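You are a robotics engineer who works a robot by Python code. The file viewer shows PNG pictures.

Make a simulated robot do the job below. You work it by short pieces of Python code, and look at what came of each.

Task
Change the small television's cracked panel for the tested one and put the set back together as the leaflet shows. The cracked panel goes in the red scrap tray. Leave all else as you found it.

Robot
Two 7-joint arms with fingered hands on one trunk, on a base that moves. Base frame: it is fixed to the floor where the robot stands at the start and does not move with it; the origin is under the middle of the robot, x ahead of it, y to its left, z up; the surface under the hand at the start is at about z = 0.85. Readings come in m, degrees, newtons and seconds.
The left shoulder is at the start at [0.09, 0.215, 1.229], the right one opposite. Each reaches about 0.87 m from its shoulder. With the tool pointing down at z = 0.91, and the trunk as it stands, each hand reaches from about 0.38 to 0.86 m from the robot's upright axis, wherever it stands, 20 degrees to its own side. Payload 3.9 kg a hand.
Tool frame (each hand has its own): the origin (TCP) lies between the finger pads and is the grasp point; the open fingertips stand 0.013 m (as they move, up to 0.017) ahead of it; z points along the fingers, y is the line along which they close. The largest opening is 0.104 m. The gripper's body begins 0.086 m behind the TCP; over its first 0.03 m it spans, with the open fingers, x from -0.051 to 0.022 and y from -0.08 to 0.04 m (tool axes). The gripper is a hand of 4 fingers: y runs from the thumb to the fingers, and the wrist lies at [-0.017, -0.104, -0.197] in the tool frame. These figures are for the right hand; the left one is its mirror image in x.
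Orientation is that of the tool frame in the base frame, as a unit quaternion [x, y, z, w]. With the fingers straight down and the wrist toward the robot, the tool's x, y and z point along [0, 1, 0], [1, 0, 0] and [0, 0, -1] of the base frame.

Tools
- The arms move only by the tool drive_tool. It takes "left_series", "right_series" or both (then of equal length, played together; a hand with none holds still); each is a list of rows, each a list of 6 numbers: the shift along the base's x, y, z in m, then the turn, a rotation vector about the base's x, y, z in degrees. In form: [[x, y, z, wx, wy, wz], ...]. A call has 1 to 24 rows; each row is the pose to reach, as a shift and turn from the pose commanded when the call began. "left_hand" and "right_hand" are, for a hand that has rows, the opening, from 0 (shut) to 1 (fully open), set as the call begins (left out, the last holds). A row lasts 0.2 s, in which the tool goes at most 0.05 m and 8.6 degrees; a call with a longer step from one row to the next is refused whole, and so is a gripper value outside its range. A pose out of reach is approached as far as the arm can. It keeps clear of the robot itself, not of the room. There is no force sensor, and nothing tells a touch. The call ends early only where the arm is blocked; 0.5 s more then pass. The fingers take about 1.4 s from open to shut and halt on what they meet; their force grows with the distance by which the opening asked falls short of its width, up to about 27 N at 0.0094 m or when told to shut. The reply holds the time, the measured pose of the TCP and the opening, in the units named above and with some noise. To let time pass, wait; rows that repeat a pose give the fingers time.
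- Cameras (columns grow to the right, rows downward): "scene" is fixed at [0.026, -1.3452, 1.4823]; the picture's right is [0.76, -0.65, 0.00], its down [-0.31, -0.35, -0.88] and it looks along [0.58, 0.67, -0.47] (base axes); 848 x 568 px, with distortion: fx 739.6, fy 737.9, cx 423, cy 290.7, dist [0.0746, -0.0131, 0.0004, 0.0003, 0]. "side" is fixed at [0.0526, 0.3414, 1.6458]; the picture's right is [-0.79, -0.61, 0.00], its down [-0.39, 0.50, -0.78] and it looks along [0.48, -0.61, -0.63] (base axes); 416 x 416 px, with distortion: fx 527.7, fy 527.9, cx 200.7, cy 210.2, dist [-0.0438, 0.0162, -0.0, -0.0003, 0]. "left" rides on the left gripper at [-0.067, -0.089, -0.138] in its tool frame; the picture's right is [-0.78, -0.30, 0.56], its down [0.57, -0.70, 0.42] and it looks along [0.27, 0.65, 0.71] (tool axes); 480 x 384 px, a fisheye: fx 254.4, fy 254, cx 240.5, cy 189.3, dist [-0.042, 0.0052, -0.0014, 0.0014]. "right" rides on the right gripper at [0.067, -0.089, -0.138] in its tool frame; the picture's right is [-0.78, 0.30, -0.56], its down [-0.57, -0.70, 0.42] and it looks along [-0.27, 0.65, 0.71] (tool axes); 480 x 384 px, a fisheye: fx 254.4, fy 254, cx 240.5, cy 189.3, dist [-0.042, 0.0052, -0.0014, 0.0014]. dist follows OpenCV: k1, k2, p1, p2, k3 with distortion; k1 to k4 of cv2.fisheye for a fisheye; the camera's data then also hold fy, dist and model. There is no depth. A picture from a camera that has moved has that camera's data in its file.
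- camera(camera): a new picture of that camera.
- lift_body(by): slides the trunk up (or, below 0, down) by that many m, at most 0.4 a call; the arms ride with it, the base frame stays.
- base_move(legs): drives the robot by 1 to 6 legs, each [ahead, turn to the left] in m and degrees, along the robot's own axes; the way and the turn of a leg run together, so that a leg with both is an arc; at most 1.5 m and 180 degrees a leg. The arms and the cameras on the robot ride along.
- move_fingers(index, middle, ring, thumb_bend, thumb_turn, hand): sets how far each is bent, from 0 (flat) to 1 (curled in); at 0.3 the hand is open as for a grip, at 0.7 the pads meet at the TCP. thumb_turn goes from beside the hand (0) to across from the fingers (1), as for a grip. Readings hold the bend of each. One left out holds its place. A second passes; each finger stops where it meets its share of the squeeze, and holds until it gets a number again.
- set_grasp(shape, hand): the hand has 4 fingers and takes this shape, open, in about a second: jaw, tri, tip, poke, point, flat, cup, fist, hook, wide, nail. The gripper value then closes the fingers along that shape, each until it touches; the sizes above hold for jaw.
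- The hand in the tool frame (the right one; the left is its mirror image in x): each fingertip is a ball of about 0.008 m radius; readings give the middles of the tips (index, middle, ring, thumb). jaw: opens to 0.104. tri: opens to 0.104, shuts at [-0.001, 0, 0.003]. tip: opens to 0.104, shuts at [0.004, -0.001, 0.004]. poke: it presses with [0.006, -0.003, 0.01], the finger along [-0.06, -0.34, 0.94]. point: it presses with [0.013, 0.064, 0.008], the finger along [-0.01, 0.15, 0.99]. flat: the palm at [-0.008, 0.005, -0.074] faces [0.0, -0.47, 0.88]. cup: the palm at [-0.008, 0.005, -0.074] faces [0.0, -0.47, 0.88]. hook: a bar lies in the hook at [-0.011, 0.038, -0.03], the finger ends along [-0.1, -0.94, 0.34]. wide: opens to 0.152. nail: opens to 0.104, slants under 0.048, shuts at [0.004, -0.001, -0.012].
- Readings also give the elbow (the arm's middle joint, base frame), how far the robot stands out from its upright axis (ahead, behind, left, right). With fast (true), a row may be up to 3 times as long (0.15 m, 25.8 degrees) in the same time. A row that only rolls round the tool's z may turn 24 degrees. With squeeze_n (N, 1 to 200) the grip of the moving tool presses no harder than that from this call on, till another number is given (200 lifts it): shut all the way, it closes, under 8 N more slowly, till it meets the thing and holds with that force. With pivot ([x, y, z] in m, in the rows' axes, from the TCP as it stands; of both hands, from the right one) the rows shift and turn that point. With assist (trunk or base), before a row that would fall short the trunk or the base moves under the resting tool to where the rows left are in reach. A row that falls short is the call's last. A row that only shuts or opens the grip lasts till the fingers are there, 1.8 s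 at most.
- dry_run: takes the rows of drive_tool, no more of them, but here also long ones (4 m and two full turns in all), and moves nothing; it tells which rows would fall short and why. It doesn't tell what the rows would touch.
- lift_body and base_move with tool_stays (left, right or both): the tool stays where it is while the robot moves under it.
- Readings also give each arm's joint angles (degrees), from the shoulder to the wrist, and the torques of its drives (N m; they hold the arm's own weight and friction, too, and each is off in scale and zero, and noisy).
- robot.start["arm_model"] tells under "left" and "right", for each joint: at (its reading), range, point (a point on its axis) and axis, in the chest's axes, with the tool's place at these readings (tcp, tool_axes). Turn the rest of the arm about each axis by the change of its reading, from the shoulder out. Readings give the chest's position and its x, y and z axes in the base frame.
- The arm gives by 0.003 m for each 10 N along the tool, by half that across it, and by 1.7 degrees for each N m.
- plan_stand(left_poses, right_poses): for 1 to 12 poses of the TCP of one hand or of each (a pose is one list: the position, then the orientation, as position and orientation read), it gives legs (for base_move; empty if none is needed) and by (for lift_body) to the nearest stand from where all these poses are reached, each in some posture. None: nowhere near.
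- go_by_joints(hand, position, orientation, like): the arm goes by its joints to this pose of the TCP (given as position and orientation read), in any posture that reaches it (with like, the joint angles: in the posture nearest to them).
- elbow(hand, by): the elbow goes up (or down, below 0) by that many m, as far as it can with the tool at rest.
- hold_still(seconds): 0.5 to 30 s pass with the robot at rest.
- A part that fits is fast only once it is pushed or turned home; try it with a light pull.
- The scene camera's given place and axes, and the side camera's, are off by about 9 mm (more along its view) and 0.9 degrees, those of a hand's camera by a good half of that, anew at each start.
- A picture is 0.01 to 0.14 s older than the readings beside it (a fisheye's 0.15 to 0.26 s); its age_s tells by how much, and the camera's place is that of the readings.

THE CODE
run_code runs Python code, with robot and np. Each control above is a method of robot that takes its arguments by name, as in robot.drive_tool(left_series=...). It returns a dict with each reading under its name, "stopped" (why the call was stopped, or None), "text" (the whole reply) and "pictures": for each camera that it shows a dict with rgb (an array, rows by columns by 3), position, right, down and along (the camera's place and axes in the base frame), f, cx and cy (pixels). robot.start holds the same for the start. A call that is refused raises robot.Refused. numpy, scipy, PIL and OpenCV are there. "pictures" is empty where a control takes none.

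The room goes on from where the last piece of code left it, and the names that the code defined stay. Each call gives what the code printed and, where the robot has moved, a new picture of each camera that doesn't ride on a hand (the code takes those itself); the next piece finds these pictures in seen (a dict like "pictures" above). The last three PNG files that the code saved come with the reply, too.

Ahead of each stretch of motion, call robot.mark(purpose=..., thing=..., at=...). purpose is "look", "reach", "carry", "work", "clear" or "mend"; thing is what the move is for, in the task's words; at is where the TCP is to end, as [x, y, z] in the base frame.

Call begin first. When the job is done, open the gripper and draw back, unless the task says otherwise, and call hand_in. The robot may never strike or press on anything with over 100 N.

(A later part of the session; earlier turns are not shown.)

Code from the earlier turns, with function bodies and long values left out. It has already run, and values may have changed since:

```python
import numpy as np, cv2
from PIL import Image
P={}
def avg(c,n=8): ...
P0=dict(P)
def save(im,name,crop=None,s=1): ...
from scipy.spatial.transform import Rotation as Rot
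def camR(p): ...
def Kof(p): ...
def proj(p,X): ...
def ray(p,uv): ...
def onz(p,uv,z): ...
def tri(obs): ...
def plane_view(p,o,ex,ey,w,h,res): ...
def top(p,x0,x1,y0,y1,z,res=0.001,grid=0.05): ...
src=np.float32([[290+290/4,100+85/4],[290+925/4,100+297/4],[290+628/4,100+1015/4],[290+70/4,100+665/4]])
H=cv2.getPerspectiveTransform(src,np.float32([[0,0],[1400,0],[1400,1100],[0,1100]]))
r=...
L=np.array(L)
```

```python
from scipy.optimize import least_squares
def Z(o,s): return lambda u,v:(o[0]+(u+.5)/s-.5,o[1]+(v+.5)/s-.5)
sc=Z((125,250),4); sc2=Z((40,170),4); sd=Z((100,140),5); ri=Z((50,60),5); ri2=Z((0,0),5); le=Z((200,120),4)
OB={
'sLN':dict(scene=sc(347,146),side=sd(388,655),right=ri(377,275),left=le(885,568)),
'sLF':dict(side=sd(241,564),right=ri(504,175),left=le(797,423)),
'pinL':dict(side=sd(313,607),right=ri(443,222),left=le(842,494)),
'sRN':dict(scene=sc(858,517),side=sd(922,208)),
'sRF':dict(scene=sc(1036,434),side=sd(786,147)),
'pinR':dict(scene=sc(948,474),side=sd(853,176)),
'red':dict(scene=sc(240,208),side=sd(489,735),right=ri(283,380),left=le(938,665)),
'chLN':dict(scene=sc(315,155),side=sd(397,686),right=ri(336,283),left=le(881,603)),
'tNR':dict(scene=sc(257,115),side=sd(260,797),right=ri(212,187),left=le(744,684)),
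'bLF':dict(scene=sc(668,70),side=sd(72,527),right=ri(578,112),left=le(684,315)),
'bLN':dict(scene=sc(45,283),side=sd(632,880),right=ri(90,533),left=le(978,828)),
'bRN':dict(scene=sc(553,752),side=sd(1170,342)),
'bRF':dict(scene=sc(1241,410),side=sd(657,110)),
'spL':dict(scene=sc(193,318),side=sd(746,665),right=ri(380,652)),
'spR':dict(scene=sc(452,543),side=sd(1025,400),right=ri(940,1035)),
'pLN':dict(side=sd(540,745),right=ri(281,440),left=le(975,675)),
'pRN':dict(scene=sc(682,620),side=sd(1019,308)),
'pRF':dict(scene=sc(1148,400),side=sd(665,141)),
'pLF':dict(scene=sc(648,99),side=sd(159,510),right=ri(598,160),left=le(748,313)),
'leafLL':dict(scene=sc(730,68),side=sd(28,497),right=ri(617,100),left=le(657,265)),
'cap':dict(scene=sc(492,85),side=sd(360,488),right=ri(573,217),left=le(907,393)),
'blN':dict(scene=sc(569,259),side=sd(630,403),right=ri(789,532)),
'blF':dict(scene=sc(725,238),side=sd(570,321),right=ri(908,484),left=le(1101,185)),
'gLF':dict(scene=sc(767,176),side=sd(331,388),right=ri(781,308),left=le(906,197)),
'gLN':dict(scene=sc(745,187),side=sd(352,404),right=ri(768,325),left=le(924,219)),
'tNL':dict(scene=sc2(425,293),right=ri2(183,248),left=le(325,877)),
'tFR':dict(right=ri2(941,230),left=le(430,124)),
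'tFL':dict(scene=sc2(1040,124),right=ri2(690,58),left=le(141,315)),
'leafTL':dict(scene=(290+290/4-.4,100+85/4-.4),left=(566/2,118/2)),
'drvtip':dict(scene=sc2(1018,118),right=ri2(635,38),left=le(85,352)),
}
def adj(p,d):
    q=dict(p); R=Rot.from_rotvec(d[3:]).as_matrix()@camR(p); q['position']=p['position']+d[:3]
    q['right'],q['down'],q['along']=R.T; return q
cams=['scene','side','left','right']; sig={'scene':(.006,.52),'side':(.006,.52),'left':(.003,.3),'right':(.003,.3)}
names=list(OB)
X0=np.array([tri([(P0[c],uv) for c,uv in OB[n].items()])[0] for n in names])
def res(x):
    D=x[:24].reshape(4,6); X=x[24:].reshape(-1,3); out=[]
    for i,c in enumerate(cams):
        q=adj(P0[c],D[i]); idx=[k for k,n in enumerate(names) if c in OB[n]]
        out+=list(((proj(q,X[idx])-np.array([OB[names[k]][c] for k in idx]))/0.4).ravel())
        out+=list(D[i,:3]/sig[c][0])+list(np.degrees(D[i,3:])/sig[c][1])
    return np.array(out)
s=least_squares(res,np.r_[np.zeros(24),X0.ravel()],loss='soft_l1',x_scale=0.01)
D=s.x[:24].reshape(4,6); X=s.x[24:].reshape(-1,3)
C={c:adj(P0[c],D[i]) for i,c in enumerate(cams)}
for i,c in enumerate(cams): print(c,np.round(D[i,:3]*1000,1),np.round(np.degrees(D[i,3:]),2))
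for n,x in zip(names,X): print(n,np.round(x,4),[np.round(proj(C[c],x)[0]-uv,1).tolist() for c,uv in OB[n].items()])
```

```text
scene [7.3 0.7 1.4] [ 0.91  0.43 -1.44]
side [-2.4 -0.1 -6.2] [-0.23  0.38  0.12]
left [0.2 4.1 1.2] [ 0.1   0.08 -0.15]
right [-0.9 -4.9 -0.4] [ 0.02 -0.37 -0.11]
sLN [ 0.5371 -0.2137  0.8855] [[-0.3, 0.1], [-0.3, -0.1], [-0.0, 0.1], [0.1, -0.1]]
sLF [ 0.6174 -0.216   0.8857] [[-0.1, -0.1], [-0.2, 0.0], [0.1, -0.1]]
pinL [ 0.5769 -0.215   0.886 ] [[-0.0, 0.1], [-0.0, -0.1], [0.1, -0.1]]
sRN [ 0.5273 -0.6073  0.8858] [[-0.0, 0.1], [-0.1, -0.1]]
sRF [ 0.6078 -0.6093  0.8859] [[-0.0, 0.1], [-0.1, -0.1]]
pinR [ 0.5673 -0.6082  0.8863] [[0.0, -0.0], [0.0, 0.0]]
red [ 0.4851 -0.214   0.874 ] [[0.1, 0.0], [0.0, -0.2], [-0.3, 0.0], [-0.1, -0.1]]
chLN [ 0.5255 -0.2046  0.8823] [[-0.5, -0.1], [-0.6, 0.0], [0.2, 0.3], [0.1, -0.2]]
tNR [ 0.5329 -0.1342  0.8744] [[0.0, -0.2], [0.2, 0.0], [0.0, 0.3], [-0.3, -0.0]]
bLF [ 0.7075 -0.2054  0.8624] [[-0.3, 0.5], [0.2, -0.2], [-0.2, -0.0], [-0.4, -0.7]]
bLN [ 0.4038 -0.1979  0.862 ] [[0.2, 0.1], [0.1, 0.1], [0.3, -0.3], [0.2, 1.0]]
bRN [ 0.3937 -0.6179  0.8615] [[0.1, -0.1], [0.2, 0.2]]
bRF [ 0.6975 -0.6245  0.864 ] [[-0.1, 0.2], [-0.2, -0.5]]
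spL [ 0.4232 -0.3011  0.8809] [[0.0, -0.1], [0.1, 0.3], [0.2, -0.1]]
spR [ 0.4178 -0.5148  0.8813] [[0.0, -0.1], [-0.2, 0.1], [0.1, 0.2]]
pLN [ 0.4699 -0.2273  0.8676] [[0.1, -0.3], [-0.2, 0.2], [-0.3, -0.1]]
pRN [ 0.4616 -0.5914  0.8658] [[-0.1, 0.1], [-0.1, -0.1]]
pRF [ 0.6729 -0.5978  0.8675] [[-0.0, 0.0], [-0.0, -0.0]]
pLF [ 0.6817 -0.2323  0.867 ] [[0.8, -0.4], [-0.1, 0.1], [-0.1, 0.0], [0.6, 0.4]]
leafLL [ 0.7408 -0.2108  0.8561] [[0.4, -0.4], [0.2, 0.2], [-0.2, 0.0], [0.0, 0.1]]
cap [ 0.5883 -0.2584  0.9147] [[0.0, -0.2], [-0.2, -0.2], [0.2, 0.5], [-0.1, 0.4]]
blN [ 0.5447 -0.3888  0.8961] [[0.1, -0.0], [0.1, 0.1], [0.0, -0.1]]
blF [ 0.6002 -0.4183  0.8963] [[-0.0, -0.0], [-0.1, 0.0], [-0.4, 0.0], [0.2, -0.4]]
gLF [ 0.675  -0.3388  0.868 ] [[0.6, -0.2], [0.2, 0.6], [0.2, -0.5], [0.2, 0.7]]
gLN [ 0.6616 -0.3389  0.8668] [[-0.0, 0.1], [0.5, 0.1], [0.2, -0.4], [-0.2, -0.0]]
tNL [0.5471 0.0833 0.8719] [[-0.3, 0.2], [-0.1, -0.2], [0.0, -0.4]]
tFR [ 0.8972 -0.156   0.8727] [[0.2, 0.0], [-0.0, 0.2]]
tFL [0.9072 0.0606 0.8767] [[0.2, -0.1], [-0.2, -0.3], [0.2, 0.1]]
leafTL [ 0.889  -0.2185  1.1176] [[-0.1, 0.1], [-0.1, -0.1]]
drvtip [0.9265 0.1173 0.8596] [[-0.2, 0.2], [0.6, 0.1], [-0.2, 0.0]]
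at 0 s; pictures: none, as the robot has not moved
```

```python
PT=dict(zip(names,X))
Image.fromarray(top(C['scene'],0.3,1.0,-1.1,0.3,0.86)).save('a.png')
Image.fromarray(top(C['right'],0.36,1.0,-0.3,0.25,0.865,res=0.0006)).save('b.png')
Image.fromarray(top(C['left'],0.36,1.0,-0.3,0.25,0.865,res=0.0006)).save('c.png')
for n,o in {'hb':[(C['scene'],sc2(712,177)),(C['right'],ri2(418,86))],'hf':[(C['scene'],sc2(855,147)),(C['right'],ri2(535,58)),(C['left'],le(117,477))],
 'blkNL':[(C['scene'],sc2(581,210)),(C['right'],ri2(291,121))],'box1':[(C['scene'],sc2(806,273)),(C['right'],ri2(585,233)),(C['left'],le(458,497))],
 'box2':[(C['scene'],sc2(764,248)),(C['right'],ri2(526,193)),(C['left'],le(380,548))],'box3':[(C['scene'],sc2(886,210)),(C['right'],ri2(624,153)),(C['left'],le(326,433))],'box4':[(C['scene'],sc2(926,238)),(C['right'],ri2(682,190)),(C['left'],le(402,387))],
 'rib1':[(C['scene'],sc2(730,340)),(C['right'],ri2(558,340)),(C['left'],le(602,565))],'rib2':[(C['scene'],sc2(1085,236)),(C['right'],ri2(824,215)),(C['left'],le(432,243))],
 'clipLN':[(C['scene'],sc(250,268)),(C['side'],sd(633,668)),(C['right'],ri(376,517))],'clipLF':[(C['scene'],sc(725,98)),(C['side'],sd(213,420)),(C['right'],ri(706,190))],
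 'clipRN':[(C['scene'],sc(583,541)),(C['side'],sd(988,341))],'clipRF':[(C['scene'],sc(1092,319)),(C['side'],sd(593,154))]}.items():
    x,e=tri(o); print(n,np.round(x,4),e)
```

```text
hb [0.7306 0.1228 0.8749] [array([ 0.1, -0.2]), array([-0.1,  0.2])]
hf [0.8176 0.1154 0.8722] [array([ 0.5, -0.4]), array([-0.7,  0. ]), array([ 0.5, -0.3])]
blkNL [0.6668 0.1562 0.8624] [array([-0.1,  0.2]), array([ 0.1, -0.1])]
box1 [ 0.6847 -0.0601  0.8871] [array([-0.4, -0.1]), array([0.7, 0.4]), array([-0.6,  0.5])]
box2 [ 0.6856 -0.0152  0.8867] [array([-0.7,  0. ]), array([0.1, 0.3]), array([-0.3, -0.5])]
box3 [ 0.7575 -0.0165  0.8874] [array([-0.5,  0.2]), array([-0. ,  0.1]), array([-0.2, -0.5])]
box4 [ 0.7538 -0.0627  0.888 ] [array([-0.3, -0.6]), array([0.1, 0.7]), array([-0.4, -0. ])]
rib1 [ 0.6171 -0.1056  0.8854] [array([-0.4,  0.3]), array([ 0. , -0.2]), array([-0. , -0.4])]
rib2 [ 0.8171 -0.1164  0.8852] [array([0.1, 0.2]), array([ 0.4, -0.2]), array([-0. ,  0.4])]
clipLN [ 0.4605 -0.2737  0.8788] [array([-0.2, -0.4]), array([-0.5, -0.1]), array([-0. ,  0.9])]
clipLF [ 0.6927 -0.2801  0.8802] [array([ 0.1, -0.2]), array([0.1, 0.1]), array([-0.1,  0. ])]
clipRN [ 0.4529 -0.544   0.8796] [array([-0.,  0.]), array([-0., -0.])]
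clipRF [ 0.6847 -0.551   0.8795] [array([ 0., -0.]), array([0., 0.])]
at 0 s; pictures: a.png, b.png, c.png
```

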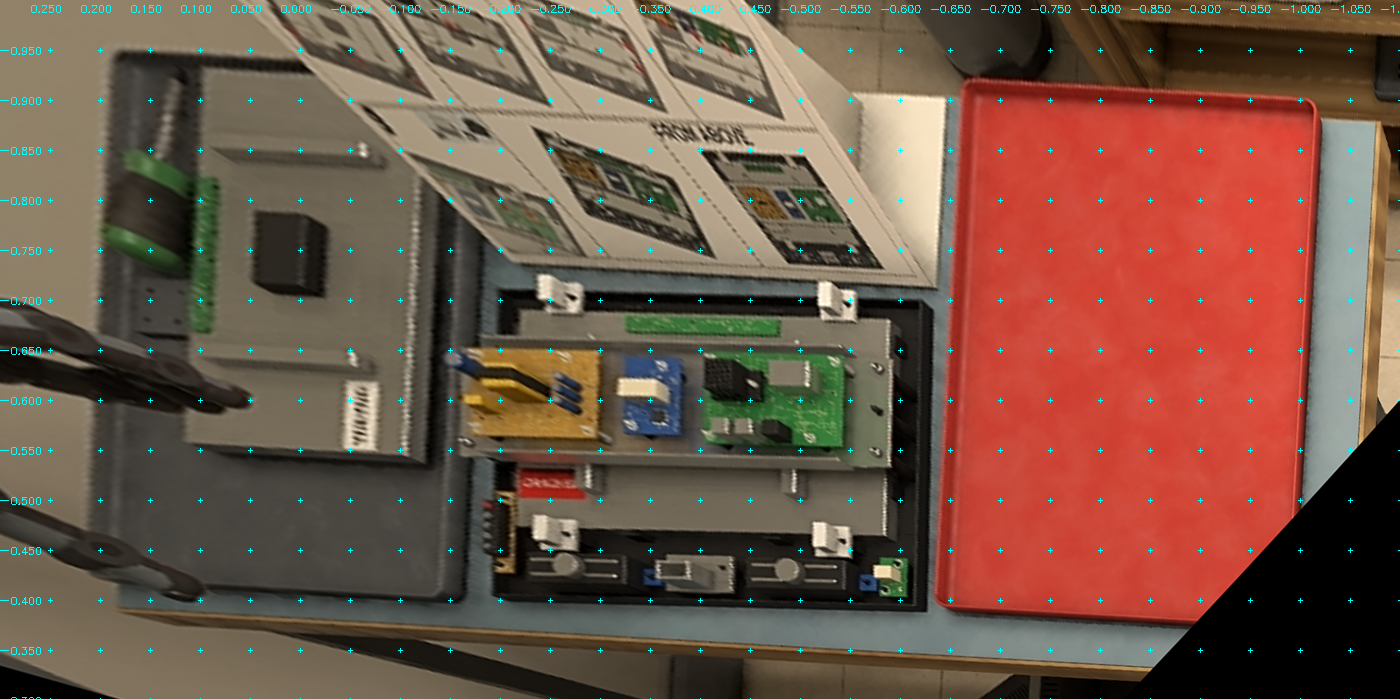

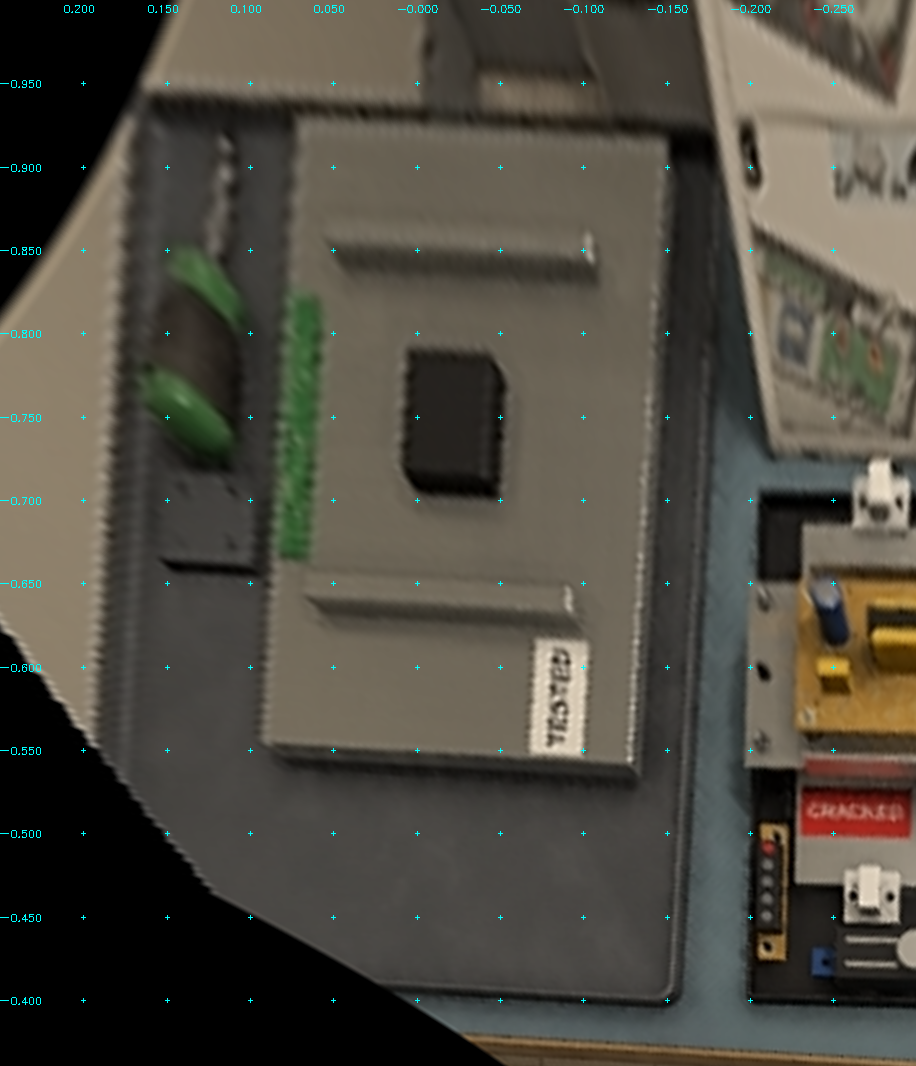

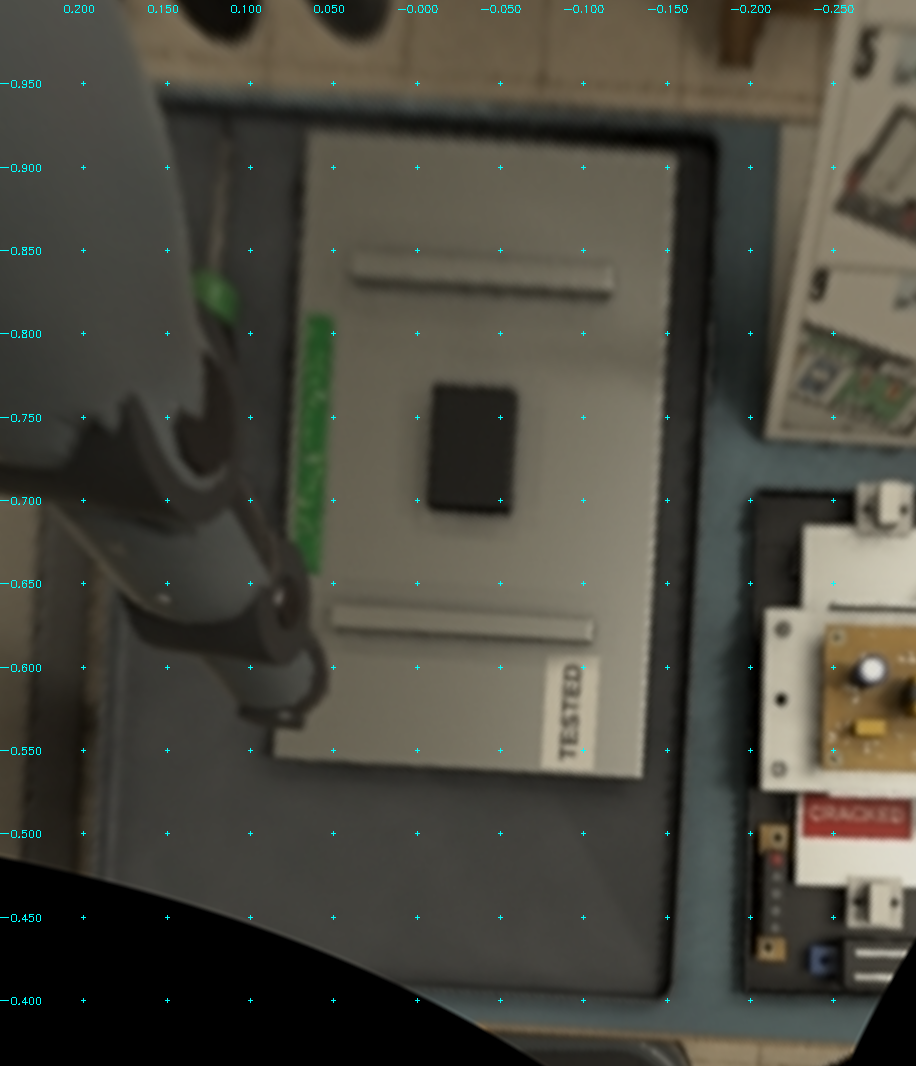

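```python
AM=robot.start['arm_model']
def fk(h,q,full=False):
    m=AM[h]; R=np.eye(3); t=np.zeros(3); pts=[];axs=[]
    for i in range(7):
        a=np.array(m['axis'][i]); a=a/np.linalg.norm(a); p=np.array(m['point'][i])
        pts.append(R@p+t); axs.append(R@a)
        Ri=Rot.from_rotvec(a*np.radians(q[i]-m['at'][i])).as_matrix()
        t=t+R@(p-Ri@p); R=R@Ri
    P_=R@np.array(m['tcp'])+t; Rt=R@np.array(m['tool_axes']).T
    return (P_,Rt,np.array(pts),np.array(axs)) if full else (P_,Rt)
def Rz(a): return Rot.from_euler('z',a,degrees=True).as_matrix()
def Rx(a): return Rot.from_euler('x',a,degrees=True).as_matrix()
def Ry(a): return Rot.from_euler('y',a,degrees=True).as_matrix()
RD=np.array([[0,1,0],[1,0,0],[0,0,-1.]]).T
def ik(h,pos,R,q0,stand=(0,0,0,1.2048),it=60,center=0.0):
    Rc=Rz(stand[2]); pc=np.array([stand[0],stand[1],stand[3]])
    p=Rc.T@(np.array(pos)-pc); Rt=Rc.T@R; q=np.array(q0,float); rg=np.array(AM[h]['range'])
    for k in range(it):
        P_,Rq,pts,axs=fk(h,q,True)
        e=np.r_[p-P_,0.3*Rot.from_matrix(Rt@Rq.T).as_rotvec()]
        if np.linalg.norm(e)<1e-4 and (center==0 or k>6): break
        J=np.r_[np.cross(axs,P_-pts).T,0.3*axs.T]
        W=np.ones(7)
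        for rep in range(2):
            Jw=J*W; Ji=Jw.T@np.linalg.inv(Jw@Jw.T+1e-4*np.eye(6)); dq=W*(Ji@e)
            if center and k<it-10:
                u=(q-rg.mean(1))/(np.diff(rg)[:,0]/2); g=-center*u**5
                dq=dq+W*((np.eye(7)-Ji@Jw)@g)
            dq=np.degrees(dq); mx=np.abs(dq).max()
            if mx>15: dq*=15/mx
            bad=((q+dq<rg[:,0]+1)|(q+dq>rg[:,1]-1))
            if not bad.any() or rep==1: break
            W[bad]=0.01
        q=np.clip(q+dq,rg[:,0]+1,rg[:,1]-1)
    return q,np.linalg.norm(e)
for h in ['left','right']:
    p_,R_,pts,axs=fk(h,AM[h]['at'],True); print(np.round(pts,3))
# base outline from the pictures
print(onz(C['left'],le(890,1023),0.3),tri([(C['left'],le(890,1023)),(C['right'],(52/2,588/2))]))
for z in [0.25,0.3]: print(onz(C['right'],[(103/2,600/2),(95/2,560/2),(60/2,530/2),(90/2,670/2)],z))
def qof(R): return Rot.from_matrix(R).as_quat().tolist()
print(robot.plan_stand(right_poses=[[0.608,-0.609,1.04]+qof(Rz(a)@RD) for a in range(-120,181,30)])['text'])
print(robot.plan_stand(right_poses=[[0.617,-0.216,1.04]+qof(Rz(a)@RD) for a in range(-120,181,30)])['text'])
```

```text
[[ 0.07   0.154  0.   ]
 [ 0.09   0.216  0.024]
 [ 0.169  0.237  0.052]
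 [ 0.36   0.257  0.122]
 [ 0.431  0.177  0.16 ]
 [ 0.484 -0.054  0.194]
 [ 0.517 -0.054  0.15 ]]
[[ 0.07  -0.153  0.   ]
 [ 0.068 -0.223  0.   ]
 [ 0.061 -0.273 -0.07 ]
 [ 0.061 -0.412 -0.22 ]
 [ 0.12  -0.452 -0.133]
 [ 0.233 -0.418  0.076]
 [ 0.266 -0.418  0.032]]
[[ 0.16125321 -0.11883314  0.3       ]] (array([ 0.14444708, -0.11827158,  0.24739716]), [array([ 0. , -0.1]), array([-0.1,  0. ])])
[[ 0.19103098 -0.21383851  0.25      ]
 [ 0.24541216 -0.16523986  0.25      ]
 [ 0.24676948 -0.07792462  0.25      ]
 [ 0.05707109 -0.24868935  0.25      ]]
[[ 0.19390256 -0.22032757  0.3       ]
 [ 0.2454853  -0.17422978  0.3       ]
 [ 0.24677278 -0.09140776  0.3       ]
 [ 0.06683621 -0.25338499  0.3       ]]
legs: [[0.0, -56.3], [0.2704, 0.0], [0.0, 56.3]]
by: 0.0
legs: [[0.075, 0.0], [0.0, 15.0]]
by: 0.0
at 0 s; pictures: scene, side
```

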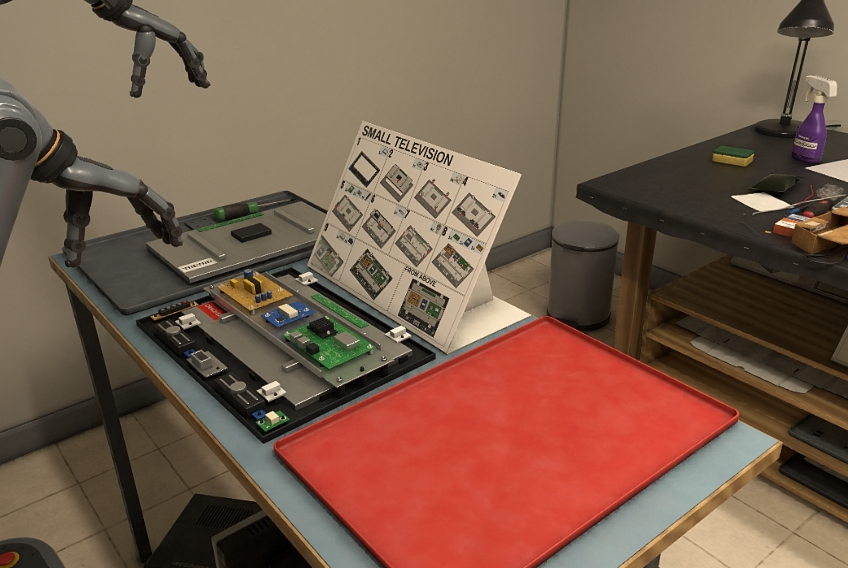

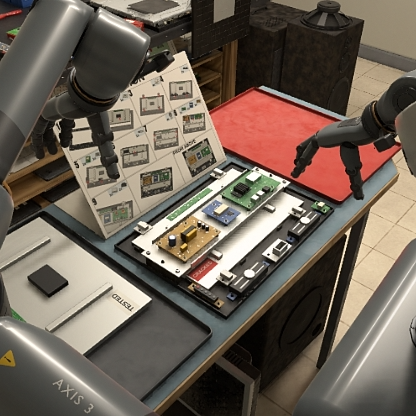

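```python
def sweep(h,pos,stand,q0,a0=0,R0=RD,step=10):
    q,e=ik(h,pos,Rz(a0)@R0,q0,stand,center=0.1,it=100)
    if e>2e-3: return None
    out={a0:q}
    for sg in (1,-1):
        qq=q.copy()
        for k in range(1,45):
            qn,e=ik(h,pos,Rz(a0+sg*k*step)@R0,qq,stand,center=0.05,it=25)
            if e>2e-3 or np.abs(qn-qq).max()>45: break
            qq=qn; out[a0+sg*k*step]=qq
    return dict(sorted(out.items()))
qflip=[40,36,58,100,62,-100,-8]
for zc in [1.2,1.35,1.48]:
  for pos in [(0.45,0.0),(0.53,0.0),(0.45,-0.2),(0.53,-0.2),(0.45,-0.4),(0.53,-0.4)]:
    o=sweep('right',list(pos)+[1.04],(0,0,0,zc),qflip)
    if o: 
        k=list(o); print(zc,pos,k[0],k[-1],np.round(o[k[0]]),np.round(o[0]),np.round(o[k[-1]]))
    else: print(zc,pos,None)
```

```text
1.2 (0.45, 0.0) 0 30 [  18.  -21.  -37.  121.  -34. -114.   22.] [  18.  -21.  -37.  121.  -34. -114.   22.] [  18.  -21.  -29.  127.  -13. -114.   -2.]
1.2 (0.53, 0.0) -20 240 [  32.  -20.  -26.  102.  -35. -113.   41.] [  34.   -8.  -29.  111.  -13. -112.   33.] [ 108.   22.  -93.   74.  119. -114. -170.]
1.2 (0.45, -0.2) None
1.2 (0.53, -0.2) -140 230 [ 134.   28. -145.   86.  154.  -89.  171.] [  25.   19.  -10.  128.   14. -111.   27.] [ 101.   54.  -94.   97.  113. -113. -171.]
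1.2 (0.45, -0.4) -120 200 [  91.   93.  -92.  123.   92. -112.  165.] [   7.   29.   25.  135.   38. -110.    6.] [  97.   87.  -98.  106.  115. -114. -165.]
1.2 (0.53, -0.4) -150 190 [ 121.   60. -139.   85.  127.  -98.  171.] [  18.   31.   18.  120.   33. -105.    6.] [  98.   70. -103.   78.  120. -114. -166.]
1.35 (0.45, 0.0) -50 260 [   6.  -19.  -43.   97.  -51. -111.   77.] [ -7. -16. -42. 116. -36. -87.  26.] [  91.   22.  -95.   99.   98. -104. -167.]
1.35 (0.53, 0.0) -60 240 [  25.  -20.  -30.   79.  -42. -112.   88.] [ 10. -15. -31. 103. -27. -86.  28.] [  87.   14.  -90.   69.  100. -109. -169.]
1.35 (0.45, -0.2) -90 250 [   6.  -22.  -13.  104.  -62. -114.   82.] [-11. -13. -13. 133. -16. -87.  -2.] [  80.   57.  -94.  120.   87. -105. -170.]
1.35 (0.53, -0.2) -90 230 [  23.  -20.   -2.   87.  -57. -112.   85.] [  5.   0. -10. 119.  -6. -88.  10.] [  80.   47.  -89.   93.   96. -107. -169.]
1.35 (0.45, -0.4) -220 210 [  84.   -1.  115.   69.  -93. -112.  165.] [ -3.   7.  22. 128.  20. -91. -13.] [  54.   78.  -69.  106.   91. -110. -169.]
1.35 (0.53, -0.4) -200 200 [  81.    6.  111.   41.  -95. -113.  165.] [  8.  12.  18. 113.  18. -88.  -9.] [  62.   63.  -71.   79.   92. -113. -171.]
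1.48 (0.45, 0.0) -80 260 [  11.  -19.  -39.   71.  -39. -112.  118.] [-14. -12. -38. 101. -37. -65.  33.] [  78.   12. -102.   84.   85.  -97. -170.]
1.48 (0.53, 0.0) -130 170 [  65.  -21.  -31.   13.   21. -107.  171.] [  3. -12. -30.  89. -29. -66.  34.] [  66.    0.  -60.   29.   88. -100. -132.]
1.48 (0.45, -0.2) -120 250 [  11.  -22.   -2.   80.  -51. -114.  122.] [-20. -11. -12. 118. -13. -63.  -1.] [  78.   44. -110.  106.   81.  -88. -170.]
1.48 (0.53, -0.2) -170 220 [  57.  -19.   59.   39.  -56. -112.  167.] [ -3. -10.  -5. 104. -11. -65.   2.] [  63.   34.  -83.   73.   84. -103. -168.]
1.48 (0.45, -0.4) -210 210 [  59.   -3.   90.   53.  -66. -111.  168.] [ -5.  -6.  25. 113.  14. -73. -28.] [  61.   66.  -94.   92.   89.  -90. -171.]
1.48 (0.53, -0.4) -180 180 [  57.    9.   58.   22.  -47. -109.  163.] [  6.   1.  23.  98.  12. -70. -22.] [  49.   41.  -54.   48.   77. -109. -168.]
at 0 s; pictures: none, as the robot has not moved
```

```python
Image.fromarray(top(C['right'],-0.1,0.9,-1.1,0.4,0.0,res=0.0015,grid=0.1)).save('a.png')
Image.fromarray(top(C['side'],-0.1,0.9,-1.1,0.4,0.0,res=0.0015,grid=0.1)).save('b.png')
Image.fromarray(top(C['scene'],-0.1,0.9,-1.1,0.4,0.0,res=0.0015,grid=0.1)).save('c.png')
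```

```text
at 0 s; pictures: a.png, b.png, c.png
```

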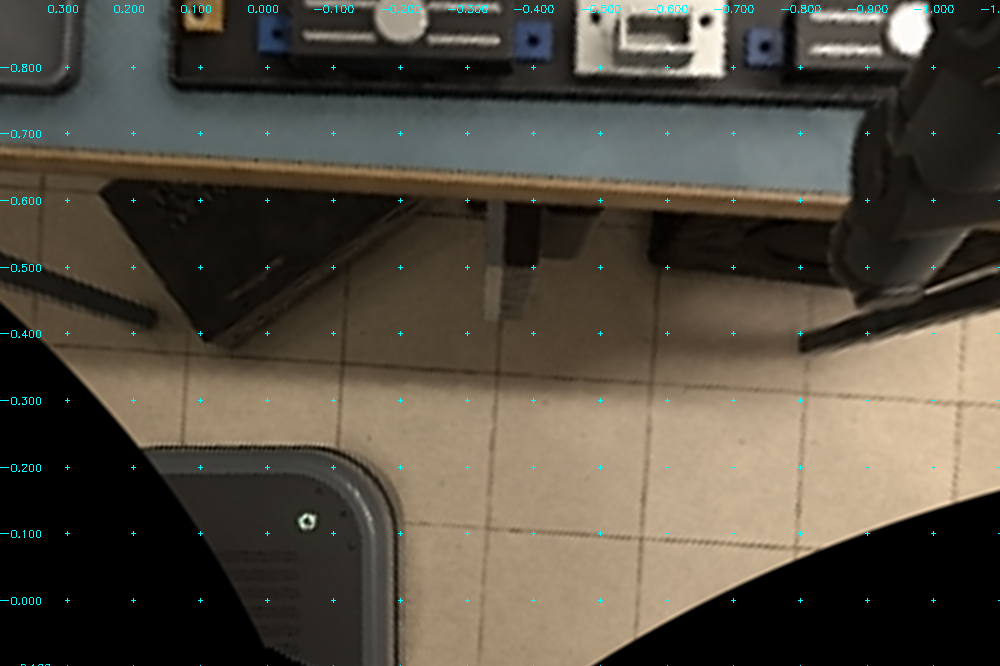

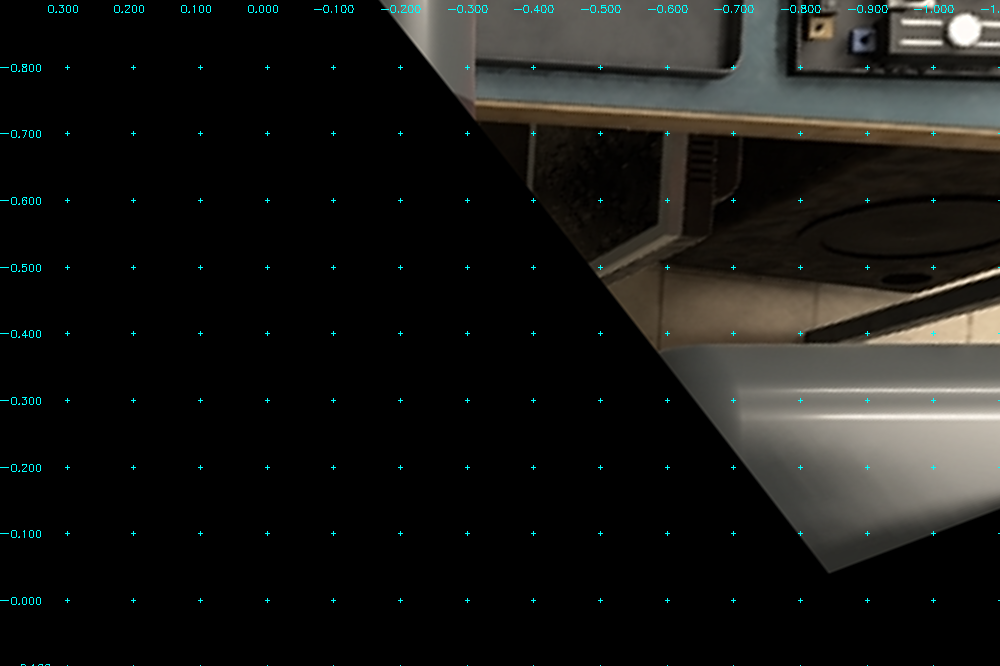

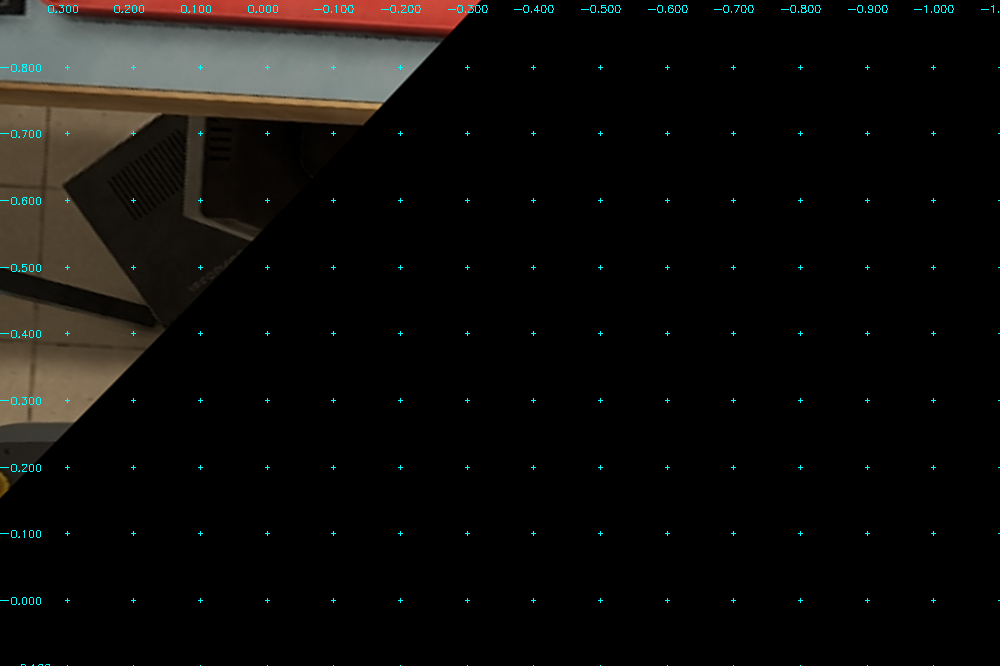

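```python
ST={'r':robot.start}; CMD={}; LOG=[]
def meas(h,r=None):
    r=r or ST['r']; return np.array(r[h+'_position'],float),Rot.from_quat(r[h+'_orientation']).as_matrix()
def sync(hs=('left','right')):
    for h in hs: CMD[h]=meas(h)
def upd(r):
    if 'left_position' in r: ST['r']=r; LOG.append({k:v for k,v in r.items() if k not in('pictures','text')})
    if r.get('stopped'): print('STOPPED:',r['stopped']); print(r['text'][:600])
    return r
def stand():
    r=ST['r']; x,y,hd=r['robot x, y, heading']; c=r['chest position']; ax=r['chest axes'][0]
    return (c[0],c[1],np.degrees(np.arctan2(ax[1],ax[0])),c[2])
def show(hs=('left','right')):
    r=ST['r']
    for h in hs:
        p,R=meas(h); s=''
        if h in CMD: s=' err mm %s deg %s'%(np.round((p-CMD[h][0])*1000,1),np.round(np.degrees(Rot.from_matrix(R@CMD[h][1].T).as_rotvec()),2))
        print(h,p,'w',r[h+'_width'],'q',r[h+'_joint angles'],s)
    print('t',r['time_s'],'stand',np.round(stand(),4))
sync()
robot.mark(purpose='reach',thing='screwdriver',at=[0.81,0.118,0.875])
r=upd(robot.base_move(legs=[[0,-68],[0.215,0],[0,41]])); print(r['text']); sync(); show()
```

```text
time_s: 6.7
left_position: [0.5659, -0.541, 1.2018]
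left_orientation: [0.857, 0.515, 0.0, 0.001]
left_width: 0.1036
left_shape: jaw
left_bend: [0.3, 0.3, 0.3, 0.3, 0.98]
left_fingertips: [[-0.0119, 0.0588, 0.0035], [0.0113, 0.0593, 0.0045], [0.0346, 0.0606, 0.0001], [0.0002, -0.0607, 0.0008]]
left_joint angles: [104.1, 36.1, -64.9, 75.0, -107.7, 88.7, -120.0]
left_joint torques: [17.72, 5.64, 8.22, -1.72, 0.18, -0.27, 0.12]
left_elbow: [0.5179, -0.1472, 1.3268]
right_position: [0.1912, -0.715, 1.0844]
right_orientation: [0.857, 0.515, 0.0, 0.0]
right_width: 0.1038
right_shape: jaw
right_bend: [0.3, 0.3, 0.3, 0.3, 0.98]
right_fingertips: [[0.0123, 0.0589, 0.0028], [-0.0108, 0.0605, 0.0036], [-0.0354, 0.0599, -0.0001], [-0.0001, -0.0603, 0.0006]]
right_joint angles: [-4.9, 35.7, 57.9, 132.9, -117.6, 115.2, 172.5]
right_joint torques: [3.84, 8.66, 3.28, 1.43, 0.6, -0.71, 0.1]
right_elbow: [-0.0566, -0.5937, 0.9833]
trunk travel left (down, up): [-0.658, 0.282]
robot x, y, heading: [0.0797, -0.2011, -28.0]
stands out: [0.666, 0.239, 0.326, 0.521]
chest position: [0.0796, -0.2011, 1.2046]
chest axes: [[0.8828, -0.4697, -0.0001], [0.4697, 0.8828, 0.0007], [-0.0002, -0.0007, 1.0]]
left [ 0.5659 -0.541   1.2018] w 0.1036 q [104.1, 36.1, -64.9, 75.0, -107.7, 88.7, -120.0]  err mm [0. 0. 0.] deg [0. 0. 0.]
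right [ 0.1912 -0.715   1.0844] w 0.1038 q [-4.9, 35.7, 57.9, 132.9, -117.6, 115.2, 172.5]  err mm [0. 0. 0.] deg [0. 0. 0.]
t 6.7 stand [  0.0796  -0.2011 -28.0155   1.2046]
at 7 s; pictures: scene, side
```

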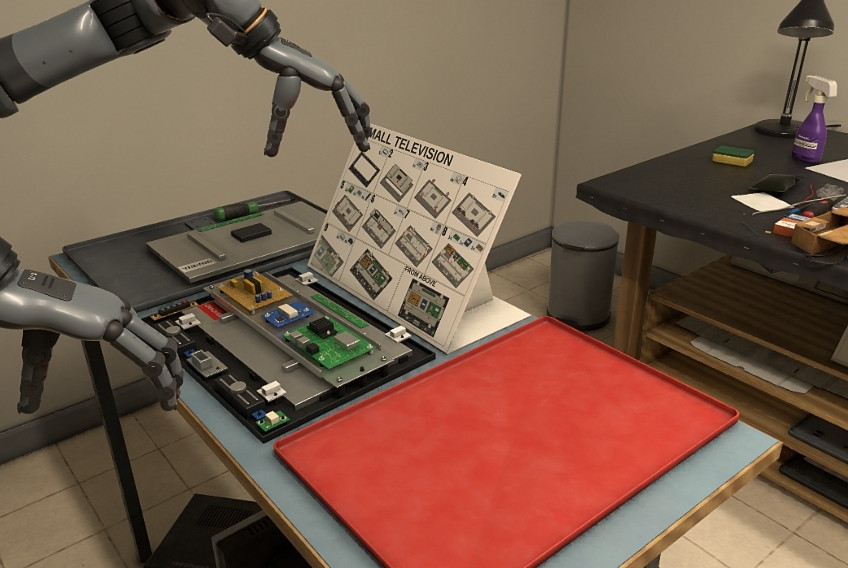

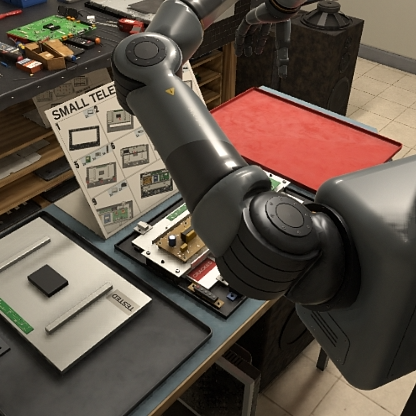

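```python
SN={}
def snap(name,cs=('left','right'),n=4):
    for c in cs:
        p=avg(c,n); p['rd']={k:v for k,v in ST['r'].items() if k not in('pictures','text')}; p['cam']=c
        if c in CMD: p['cmd']=(CMD[c][0].copy(),CMD[c][1].copy())
        SN[name,c]=p
for c in P0:
    SN['s0',c]=dict(P0[c],rd={k:v for k,v in robot.start.items() if k not in('pictures','text','arm_model')},cam=c)
snap('s1',('left','right','side'))
for k in SN:
    if k[1] in('left','right'):
        p=SN[k]; t,R=meas(k[1],p['rd']); print(k,np.round(R.T@(p['position']-t),4),np.round(R.T@p['along'],4),np.round(R.T@p['right'],4))
save(SN['s1','left']['rgb'],'a.png',None,2.5); save(SN['s1','right']['rgb'],'b.png',None,2.5)
st=stand()
for rot in(-92,88):
  for tilt in (0,-15):
    for q0 in (ST['r']['left_joint angles'],[40,36,-58,100,-62,-100,8],[40,20,-20,60,0,-60,60],[40,20,-20,60,0,-60,-60]):
        q,e=ik('left',[0.81,0.118,0.875],Ry(tilt)@Rz(rot)@RD,q0,st,center=0.1,it=120); print(rot,tilt,np.round(q),round(e,4))
```

```text
('s0', 'left') [-0.0685 -0.0883 -0.1375] [0.2649 0.648  0.7141] [-0.7757 -0.2968  0.557 ]
('s0', 'right') [ 0.0668 -0.0913 -0.1389] [-0.2673  0.6477  0.7134] [-0.7774  0.2923 -0.5568]
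('s1', 'left') [-0.0677 -0.0883 -0.1383] [0.2663 0.6468 0.7146] [-0.7746 -0.2977  0.558 ]
('s1', 'right') [ 0.066  -0.0921 -0.1384] [-0.2664  0.6485  0.713 ] [-0.7746  0.2965 -0.5588]
-92 0 [  66.   63. -136.   12. -161.  -89. -116.] 0.0105
-92 0 [  46.   62.  -13.   20.   91.  -95. -104.] 0.0025
-92 0 [  46.   62.  -13.   20.   91.  -95. -104.] 0.0025
-92 0 [  46.   62.  -13.   20.   91.  -95. -104.] 0.0025
-92 -15 [  82.   78. -142.   44. -162.  -66. -132.] 0.0001
-92 -15 [  15.   78.  -15.   59.  118.  -71. -100.] 0.0
-92 -15 [ 12.  69.   2.  61. 103. -78. -97.] 0.0001
-92 -15 [ 18.  51.  28.  61.  71. -94. -98.] 0.0
88 0 [  61.   82.  -85.   60. -108.   81.  -66.] 0.0
88 0 [ 32.  21.  32.  63. -36. -98.  82.] 0.0
88 0 [  25.   33.   13.   67.  -13. -104.   92.] 0.0
88 0 [ 106.   77. -146.  106.   62.  -58. -171.] 0.1469
88 -15 [  60.   89.  -86.   75. -116.   72.  -47.] 0.0
88 -15 [ 19.  21.  24.  79. -27. -92.  93.] 0.0
88 -15 [ 15.  28.  16.  81. -17. -96. 100.] 0.0
88 -15 [ 107.   81. -146.  105.   55.  -57. -171.] 0.0813
at 7 s; pictures: a.png, b.png
```

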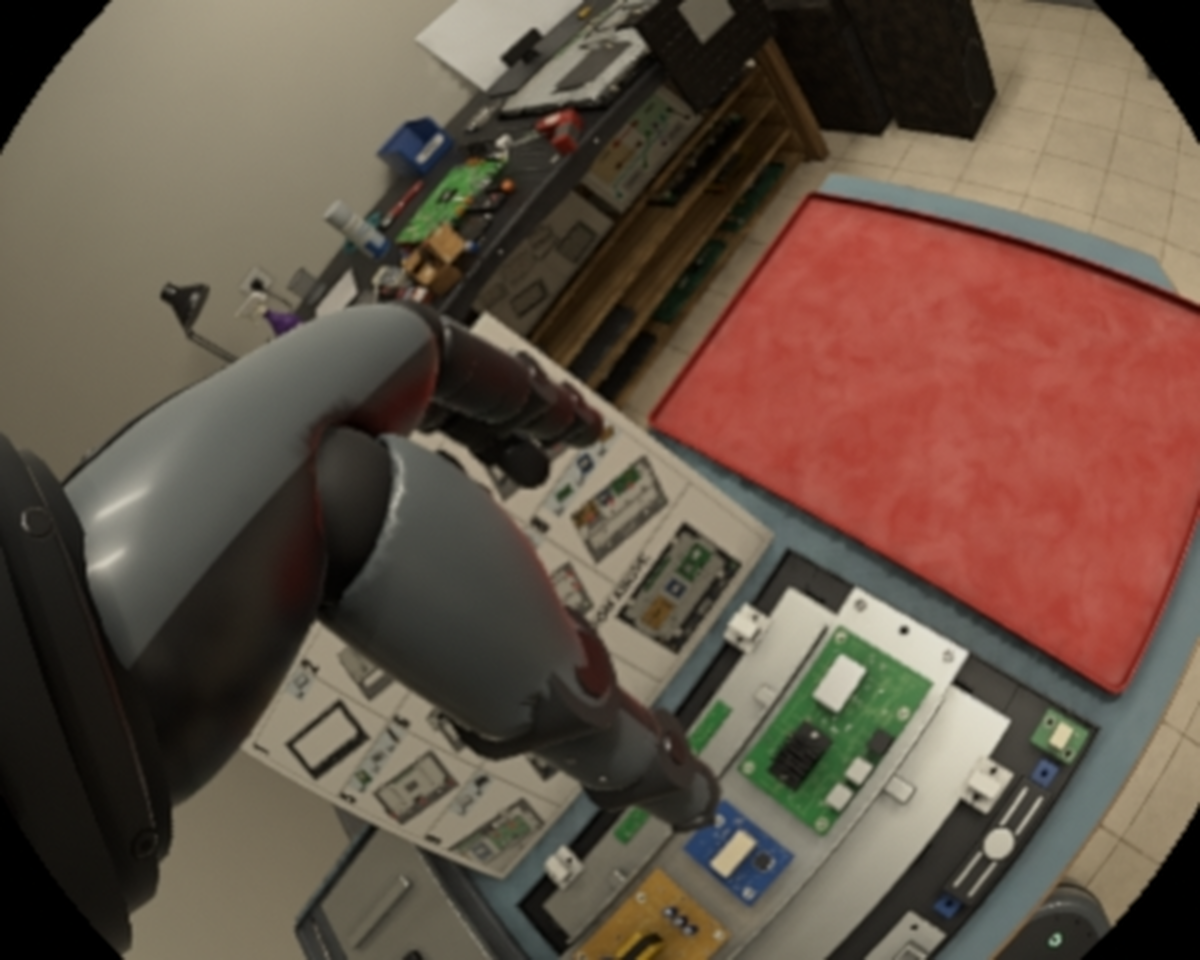

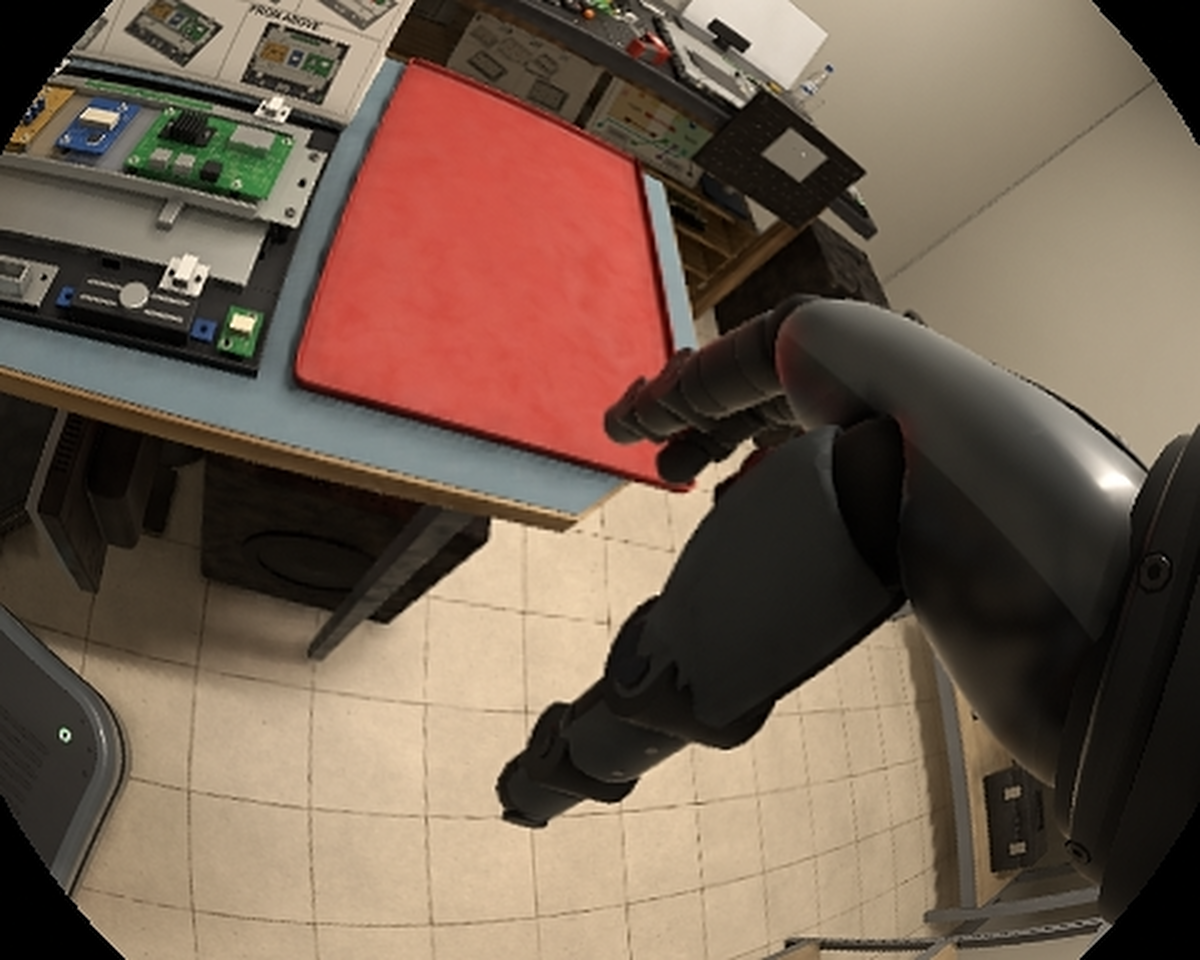

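```python
def fkw(h,q,st=None,full=False):
    st=st or stand(); p,R,pts,axs=fk(h,q,True); Rc=Rz(st[2]); pc=np.array([st[0],st[1],st[3]])
    return (Rc@p+pc,Rc@R,pts@Rc.T+pc) if full else (Rc@p+pc,Rc@R)
RG=Ry(-8)@Rz(-93)@RD
qg,e=ik('left',[0.805,0.118,0.875],RG,[18,51,28,61,71,-94,-98],st,center=0.1,it=120); print(np.round(qg),e)
for tgt in ([0.72,0.118,1.03],):
  qa,e=ik('left',tgt,RG,qg,st,center=0.1,it=120); print(np.round(qa),e)
  q0=np.array(ST['r']['left_joint angles'])
  for u in np.linspace(0,1,9): 
    p,R=fkw('left',q0+(qa-q0)*u); print(np.round(p,3),np.round(R[:,2],2))
# hand-over
for zc in (1.2,1.45):
 for H in ([0.5,-0.2,1.15],[0.52,-0.25,1.12]):
  for yaw in (70,90,110):
    RH=Rz(yaw)@Ry(90)@RG
    q,e=ik('left',H,RH,qg,(0.08,-0.2,0,zc),center=0.1,it=150); print(zc,H,yaw,np.round(q),round(e,4))
```

```text
[ 24.  55.  20.  51.  74. -97. -97.] 1.7744853900314923e-05
[   1.   62.   39.   89.   93. -109.  -72.] 8.49986947485777e-05
[ 0.565 -0.54   1.202] [-0. -0. -1.]
[ 0.489 -0.596  1.278] [-0.58 -0.47 -0.66]
[ 0.536 -0.565  1.439] [-0.71 -0.68  0.16]
[ 0.71  -0.433  1.539] [-0.23 -0.51  0.83]
[ 0.9   -0.241  1.489] [ 0.47 -0.08  0.88]
[ 0.995 -0.066  1.325] [0.89 0.29 0.35]
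[0.968 0.043 1.151] [ 0.86  0.38 -0.34]
[0.86  0.091 1.047] [ 0.54  0.21 -0.82]
[0.72  0.118 1.03 ] [ 0.14 -0.   -0.99]
1.2 [0.5, -0.2, 1.15] 70 [ 15.  64. -17. 142. 101. -26.  57.] 0.0
1.2 [0.5, -0.2, 1.15] 90 [ 51.  89. -51. 143. 163.  11.  12.] 0.0388
1.2 [0.5, -0.2, 1.15] 110 [ 40.  73. -49. 143. 163.  39.  -6.] 0.0875
1.2 [0.52, -0.25, 1.12] 70 [  7.   5. -13. 135.  65. -70.  50.] 0.0
1.2 [0.52, -0.25, 1.12] 90 [-13. -22. -27. 143.  27. -75.  41.] 0.0021
1.2 [0.52, -0.25, 1.12] 110 [ 112.   54. -116.  143.  163.   73.   33.] 0.0427
1.45 [0.5, -0.2, 1.15] 70 [-12.  -4.  -3. 115.  77. -77.   8.] 0.0001
1.45 [0.5, -0.2, 1.15] 90 [-28. -11. -10. 125.  66. -61.   7.] 0.0001
1.45 [0.5, -0.2, 1.15] 110 [-43. -13. -24. 130.  57. -36.   6.] 0.0001
1.45 [0.52, -0.25, 1.12] 70 [ -8.  -8.  -7. 106.  74. -71.   4.] 0.0001
1.45 [0.52, -0.25, 1.12] 90 [-24. -12. -15. 116.  64. -53.   4.] 0.0001
1.45 [0.52, -0.25, 1.12] 110 [-37. -14. -27. 120.  56. -29.   3.] 0.0001
at 7 s; pictures: none, as the robot has not moved
```

```python
tgt=[0.70,0.11,1.10]
qa,e=ik('left',tgt,RG,qg,st,center=0.1,it=120); print(np.round(qa),e)
try:
    r=upd(robot.go_by_joints(hand='left',position=tgt,orientation=qof(RG),like=[float(x) for x in qa])); print(r['text'][:300])
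    CMD['left']=(np.array(tgt),RG.copy()); show()
    snap('s2',('left',)); save(SN['s2','left']['rgb'],'a.png',None,2.5)
except robot.Refused as ex: print('refused',ex)
```

```text
[  -4.   71.   43.   92.  104. -108.  -65.] 6.975947252775543e-05
time_s: 13.7
left_position: [0.7, 0.1095, 1.0998]
left_orientation: [0.997, -0.025, 0.071, -0.002]
left_width: 0.1037
left_shape: jaw
left_bend: [0.3, 0.3, 0.3, 0.3, 0.98]
left_fingertips: [[-0.0119, 0.0588, 0.0035], [0.0113, 0.0593, 0.0045], [0.0346, 0.0606, 0.0001], [0.0002, -0.0607, 0.0008]]
left
left [0.7    0.1095 1.0998] w 0.1037 q [-6.2, 71.6, 43.8, 92.7, 105.3, -106.8, -65.0]  err mm [ 0.  -0.5 -0.2] deg [ 0.01 -0.15  0.13]
right [ 0.1903 -0.7137  1.0841] w 0.1038 q [-5.1, 35.5, 57.8, 133.0, -117.7, 115.0, 172.3]  err mm [-0.9  1.3 -0.3] deg [0. 0. 0.]
t 13.7 stand [  0.0804  -0.2014 -28.0489   1.2058]
at 14 s; pictures: scene, side, a.png
```

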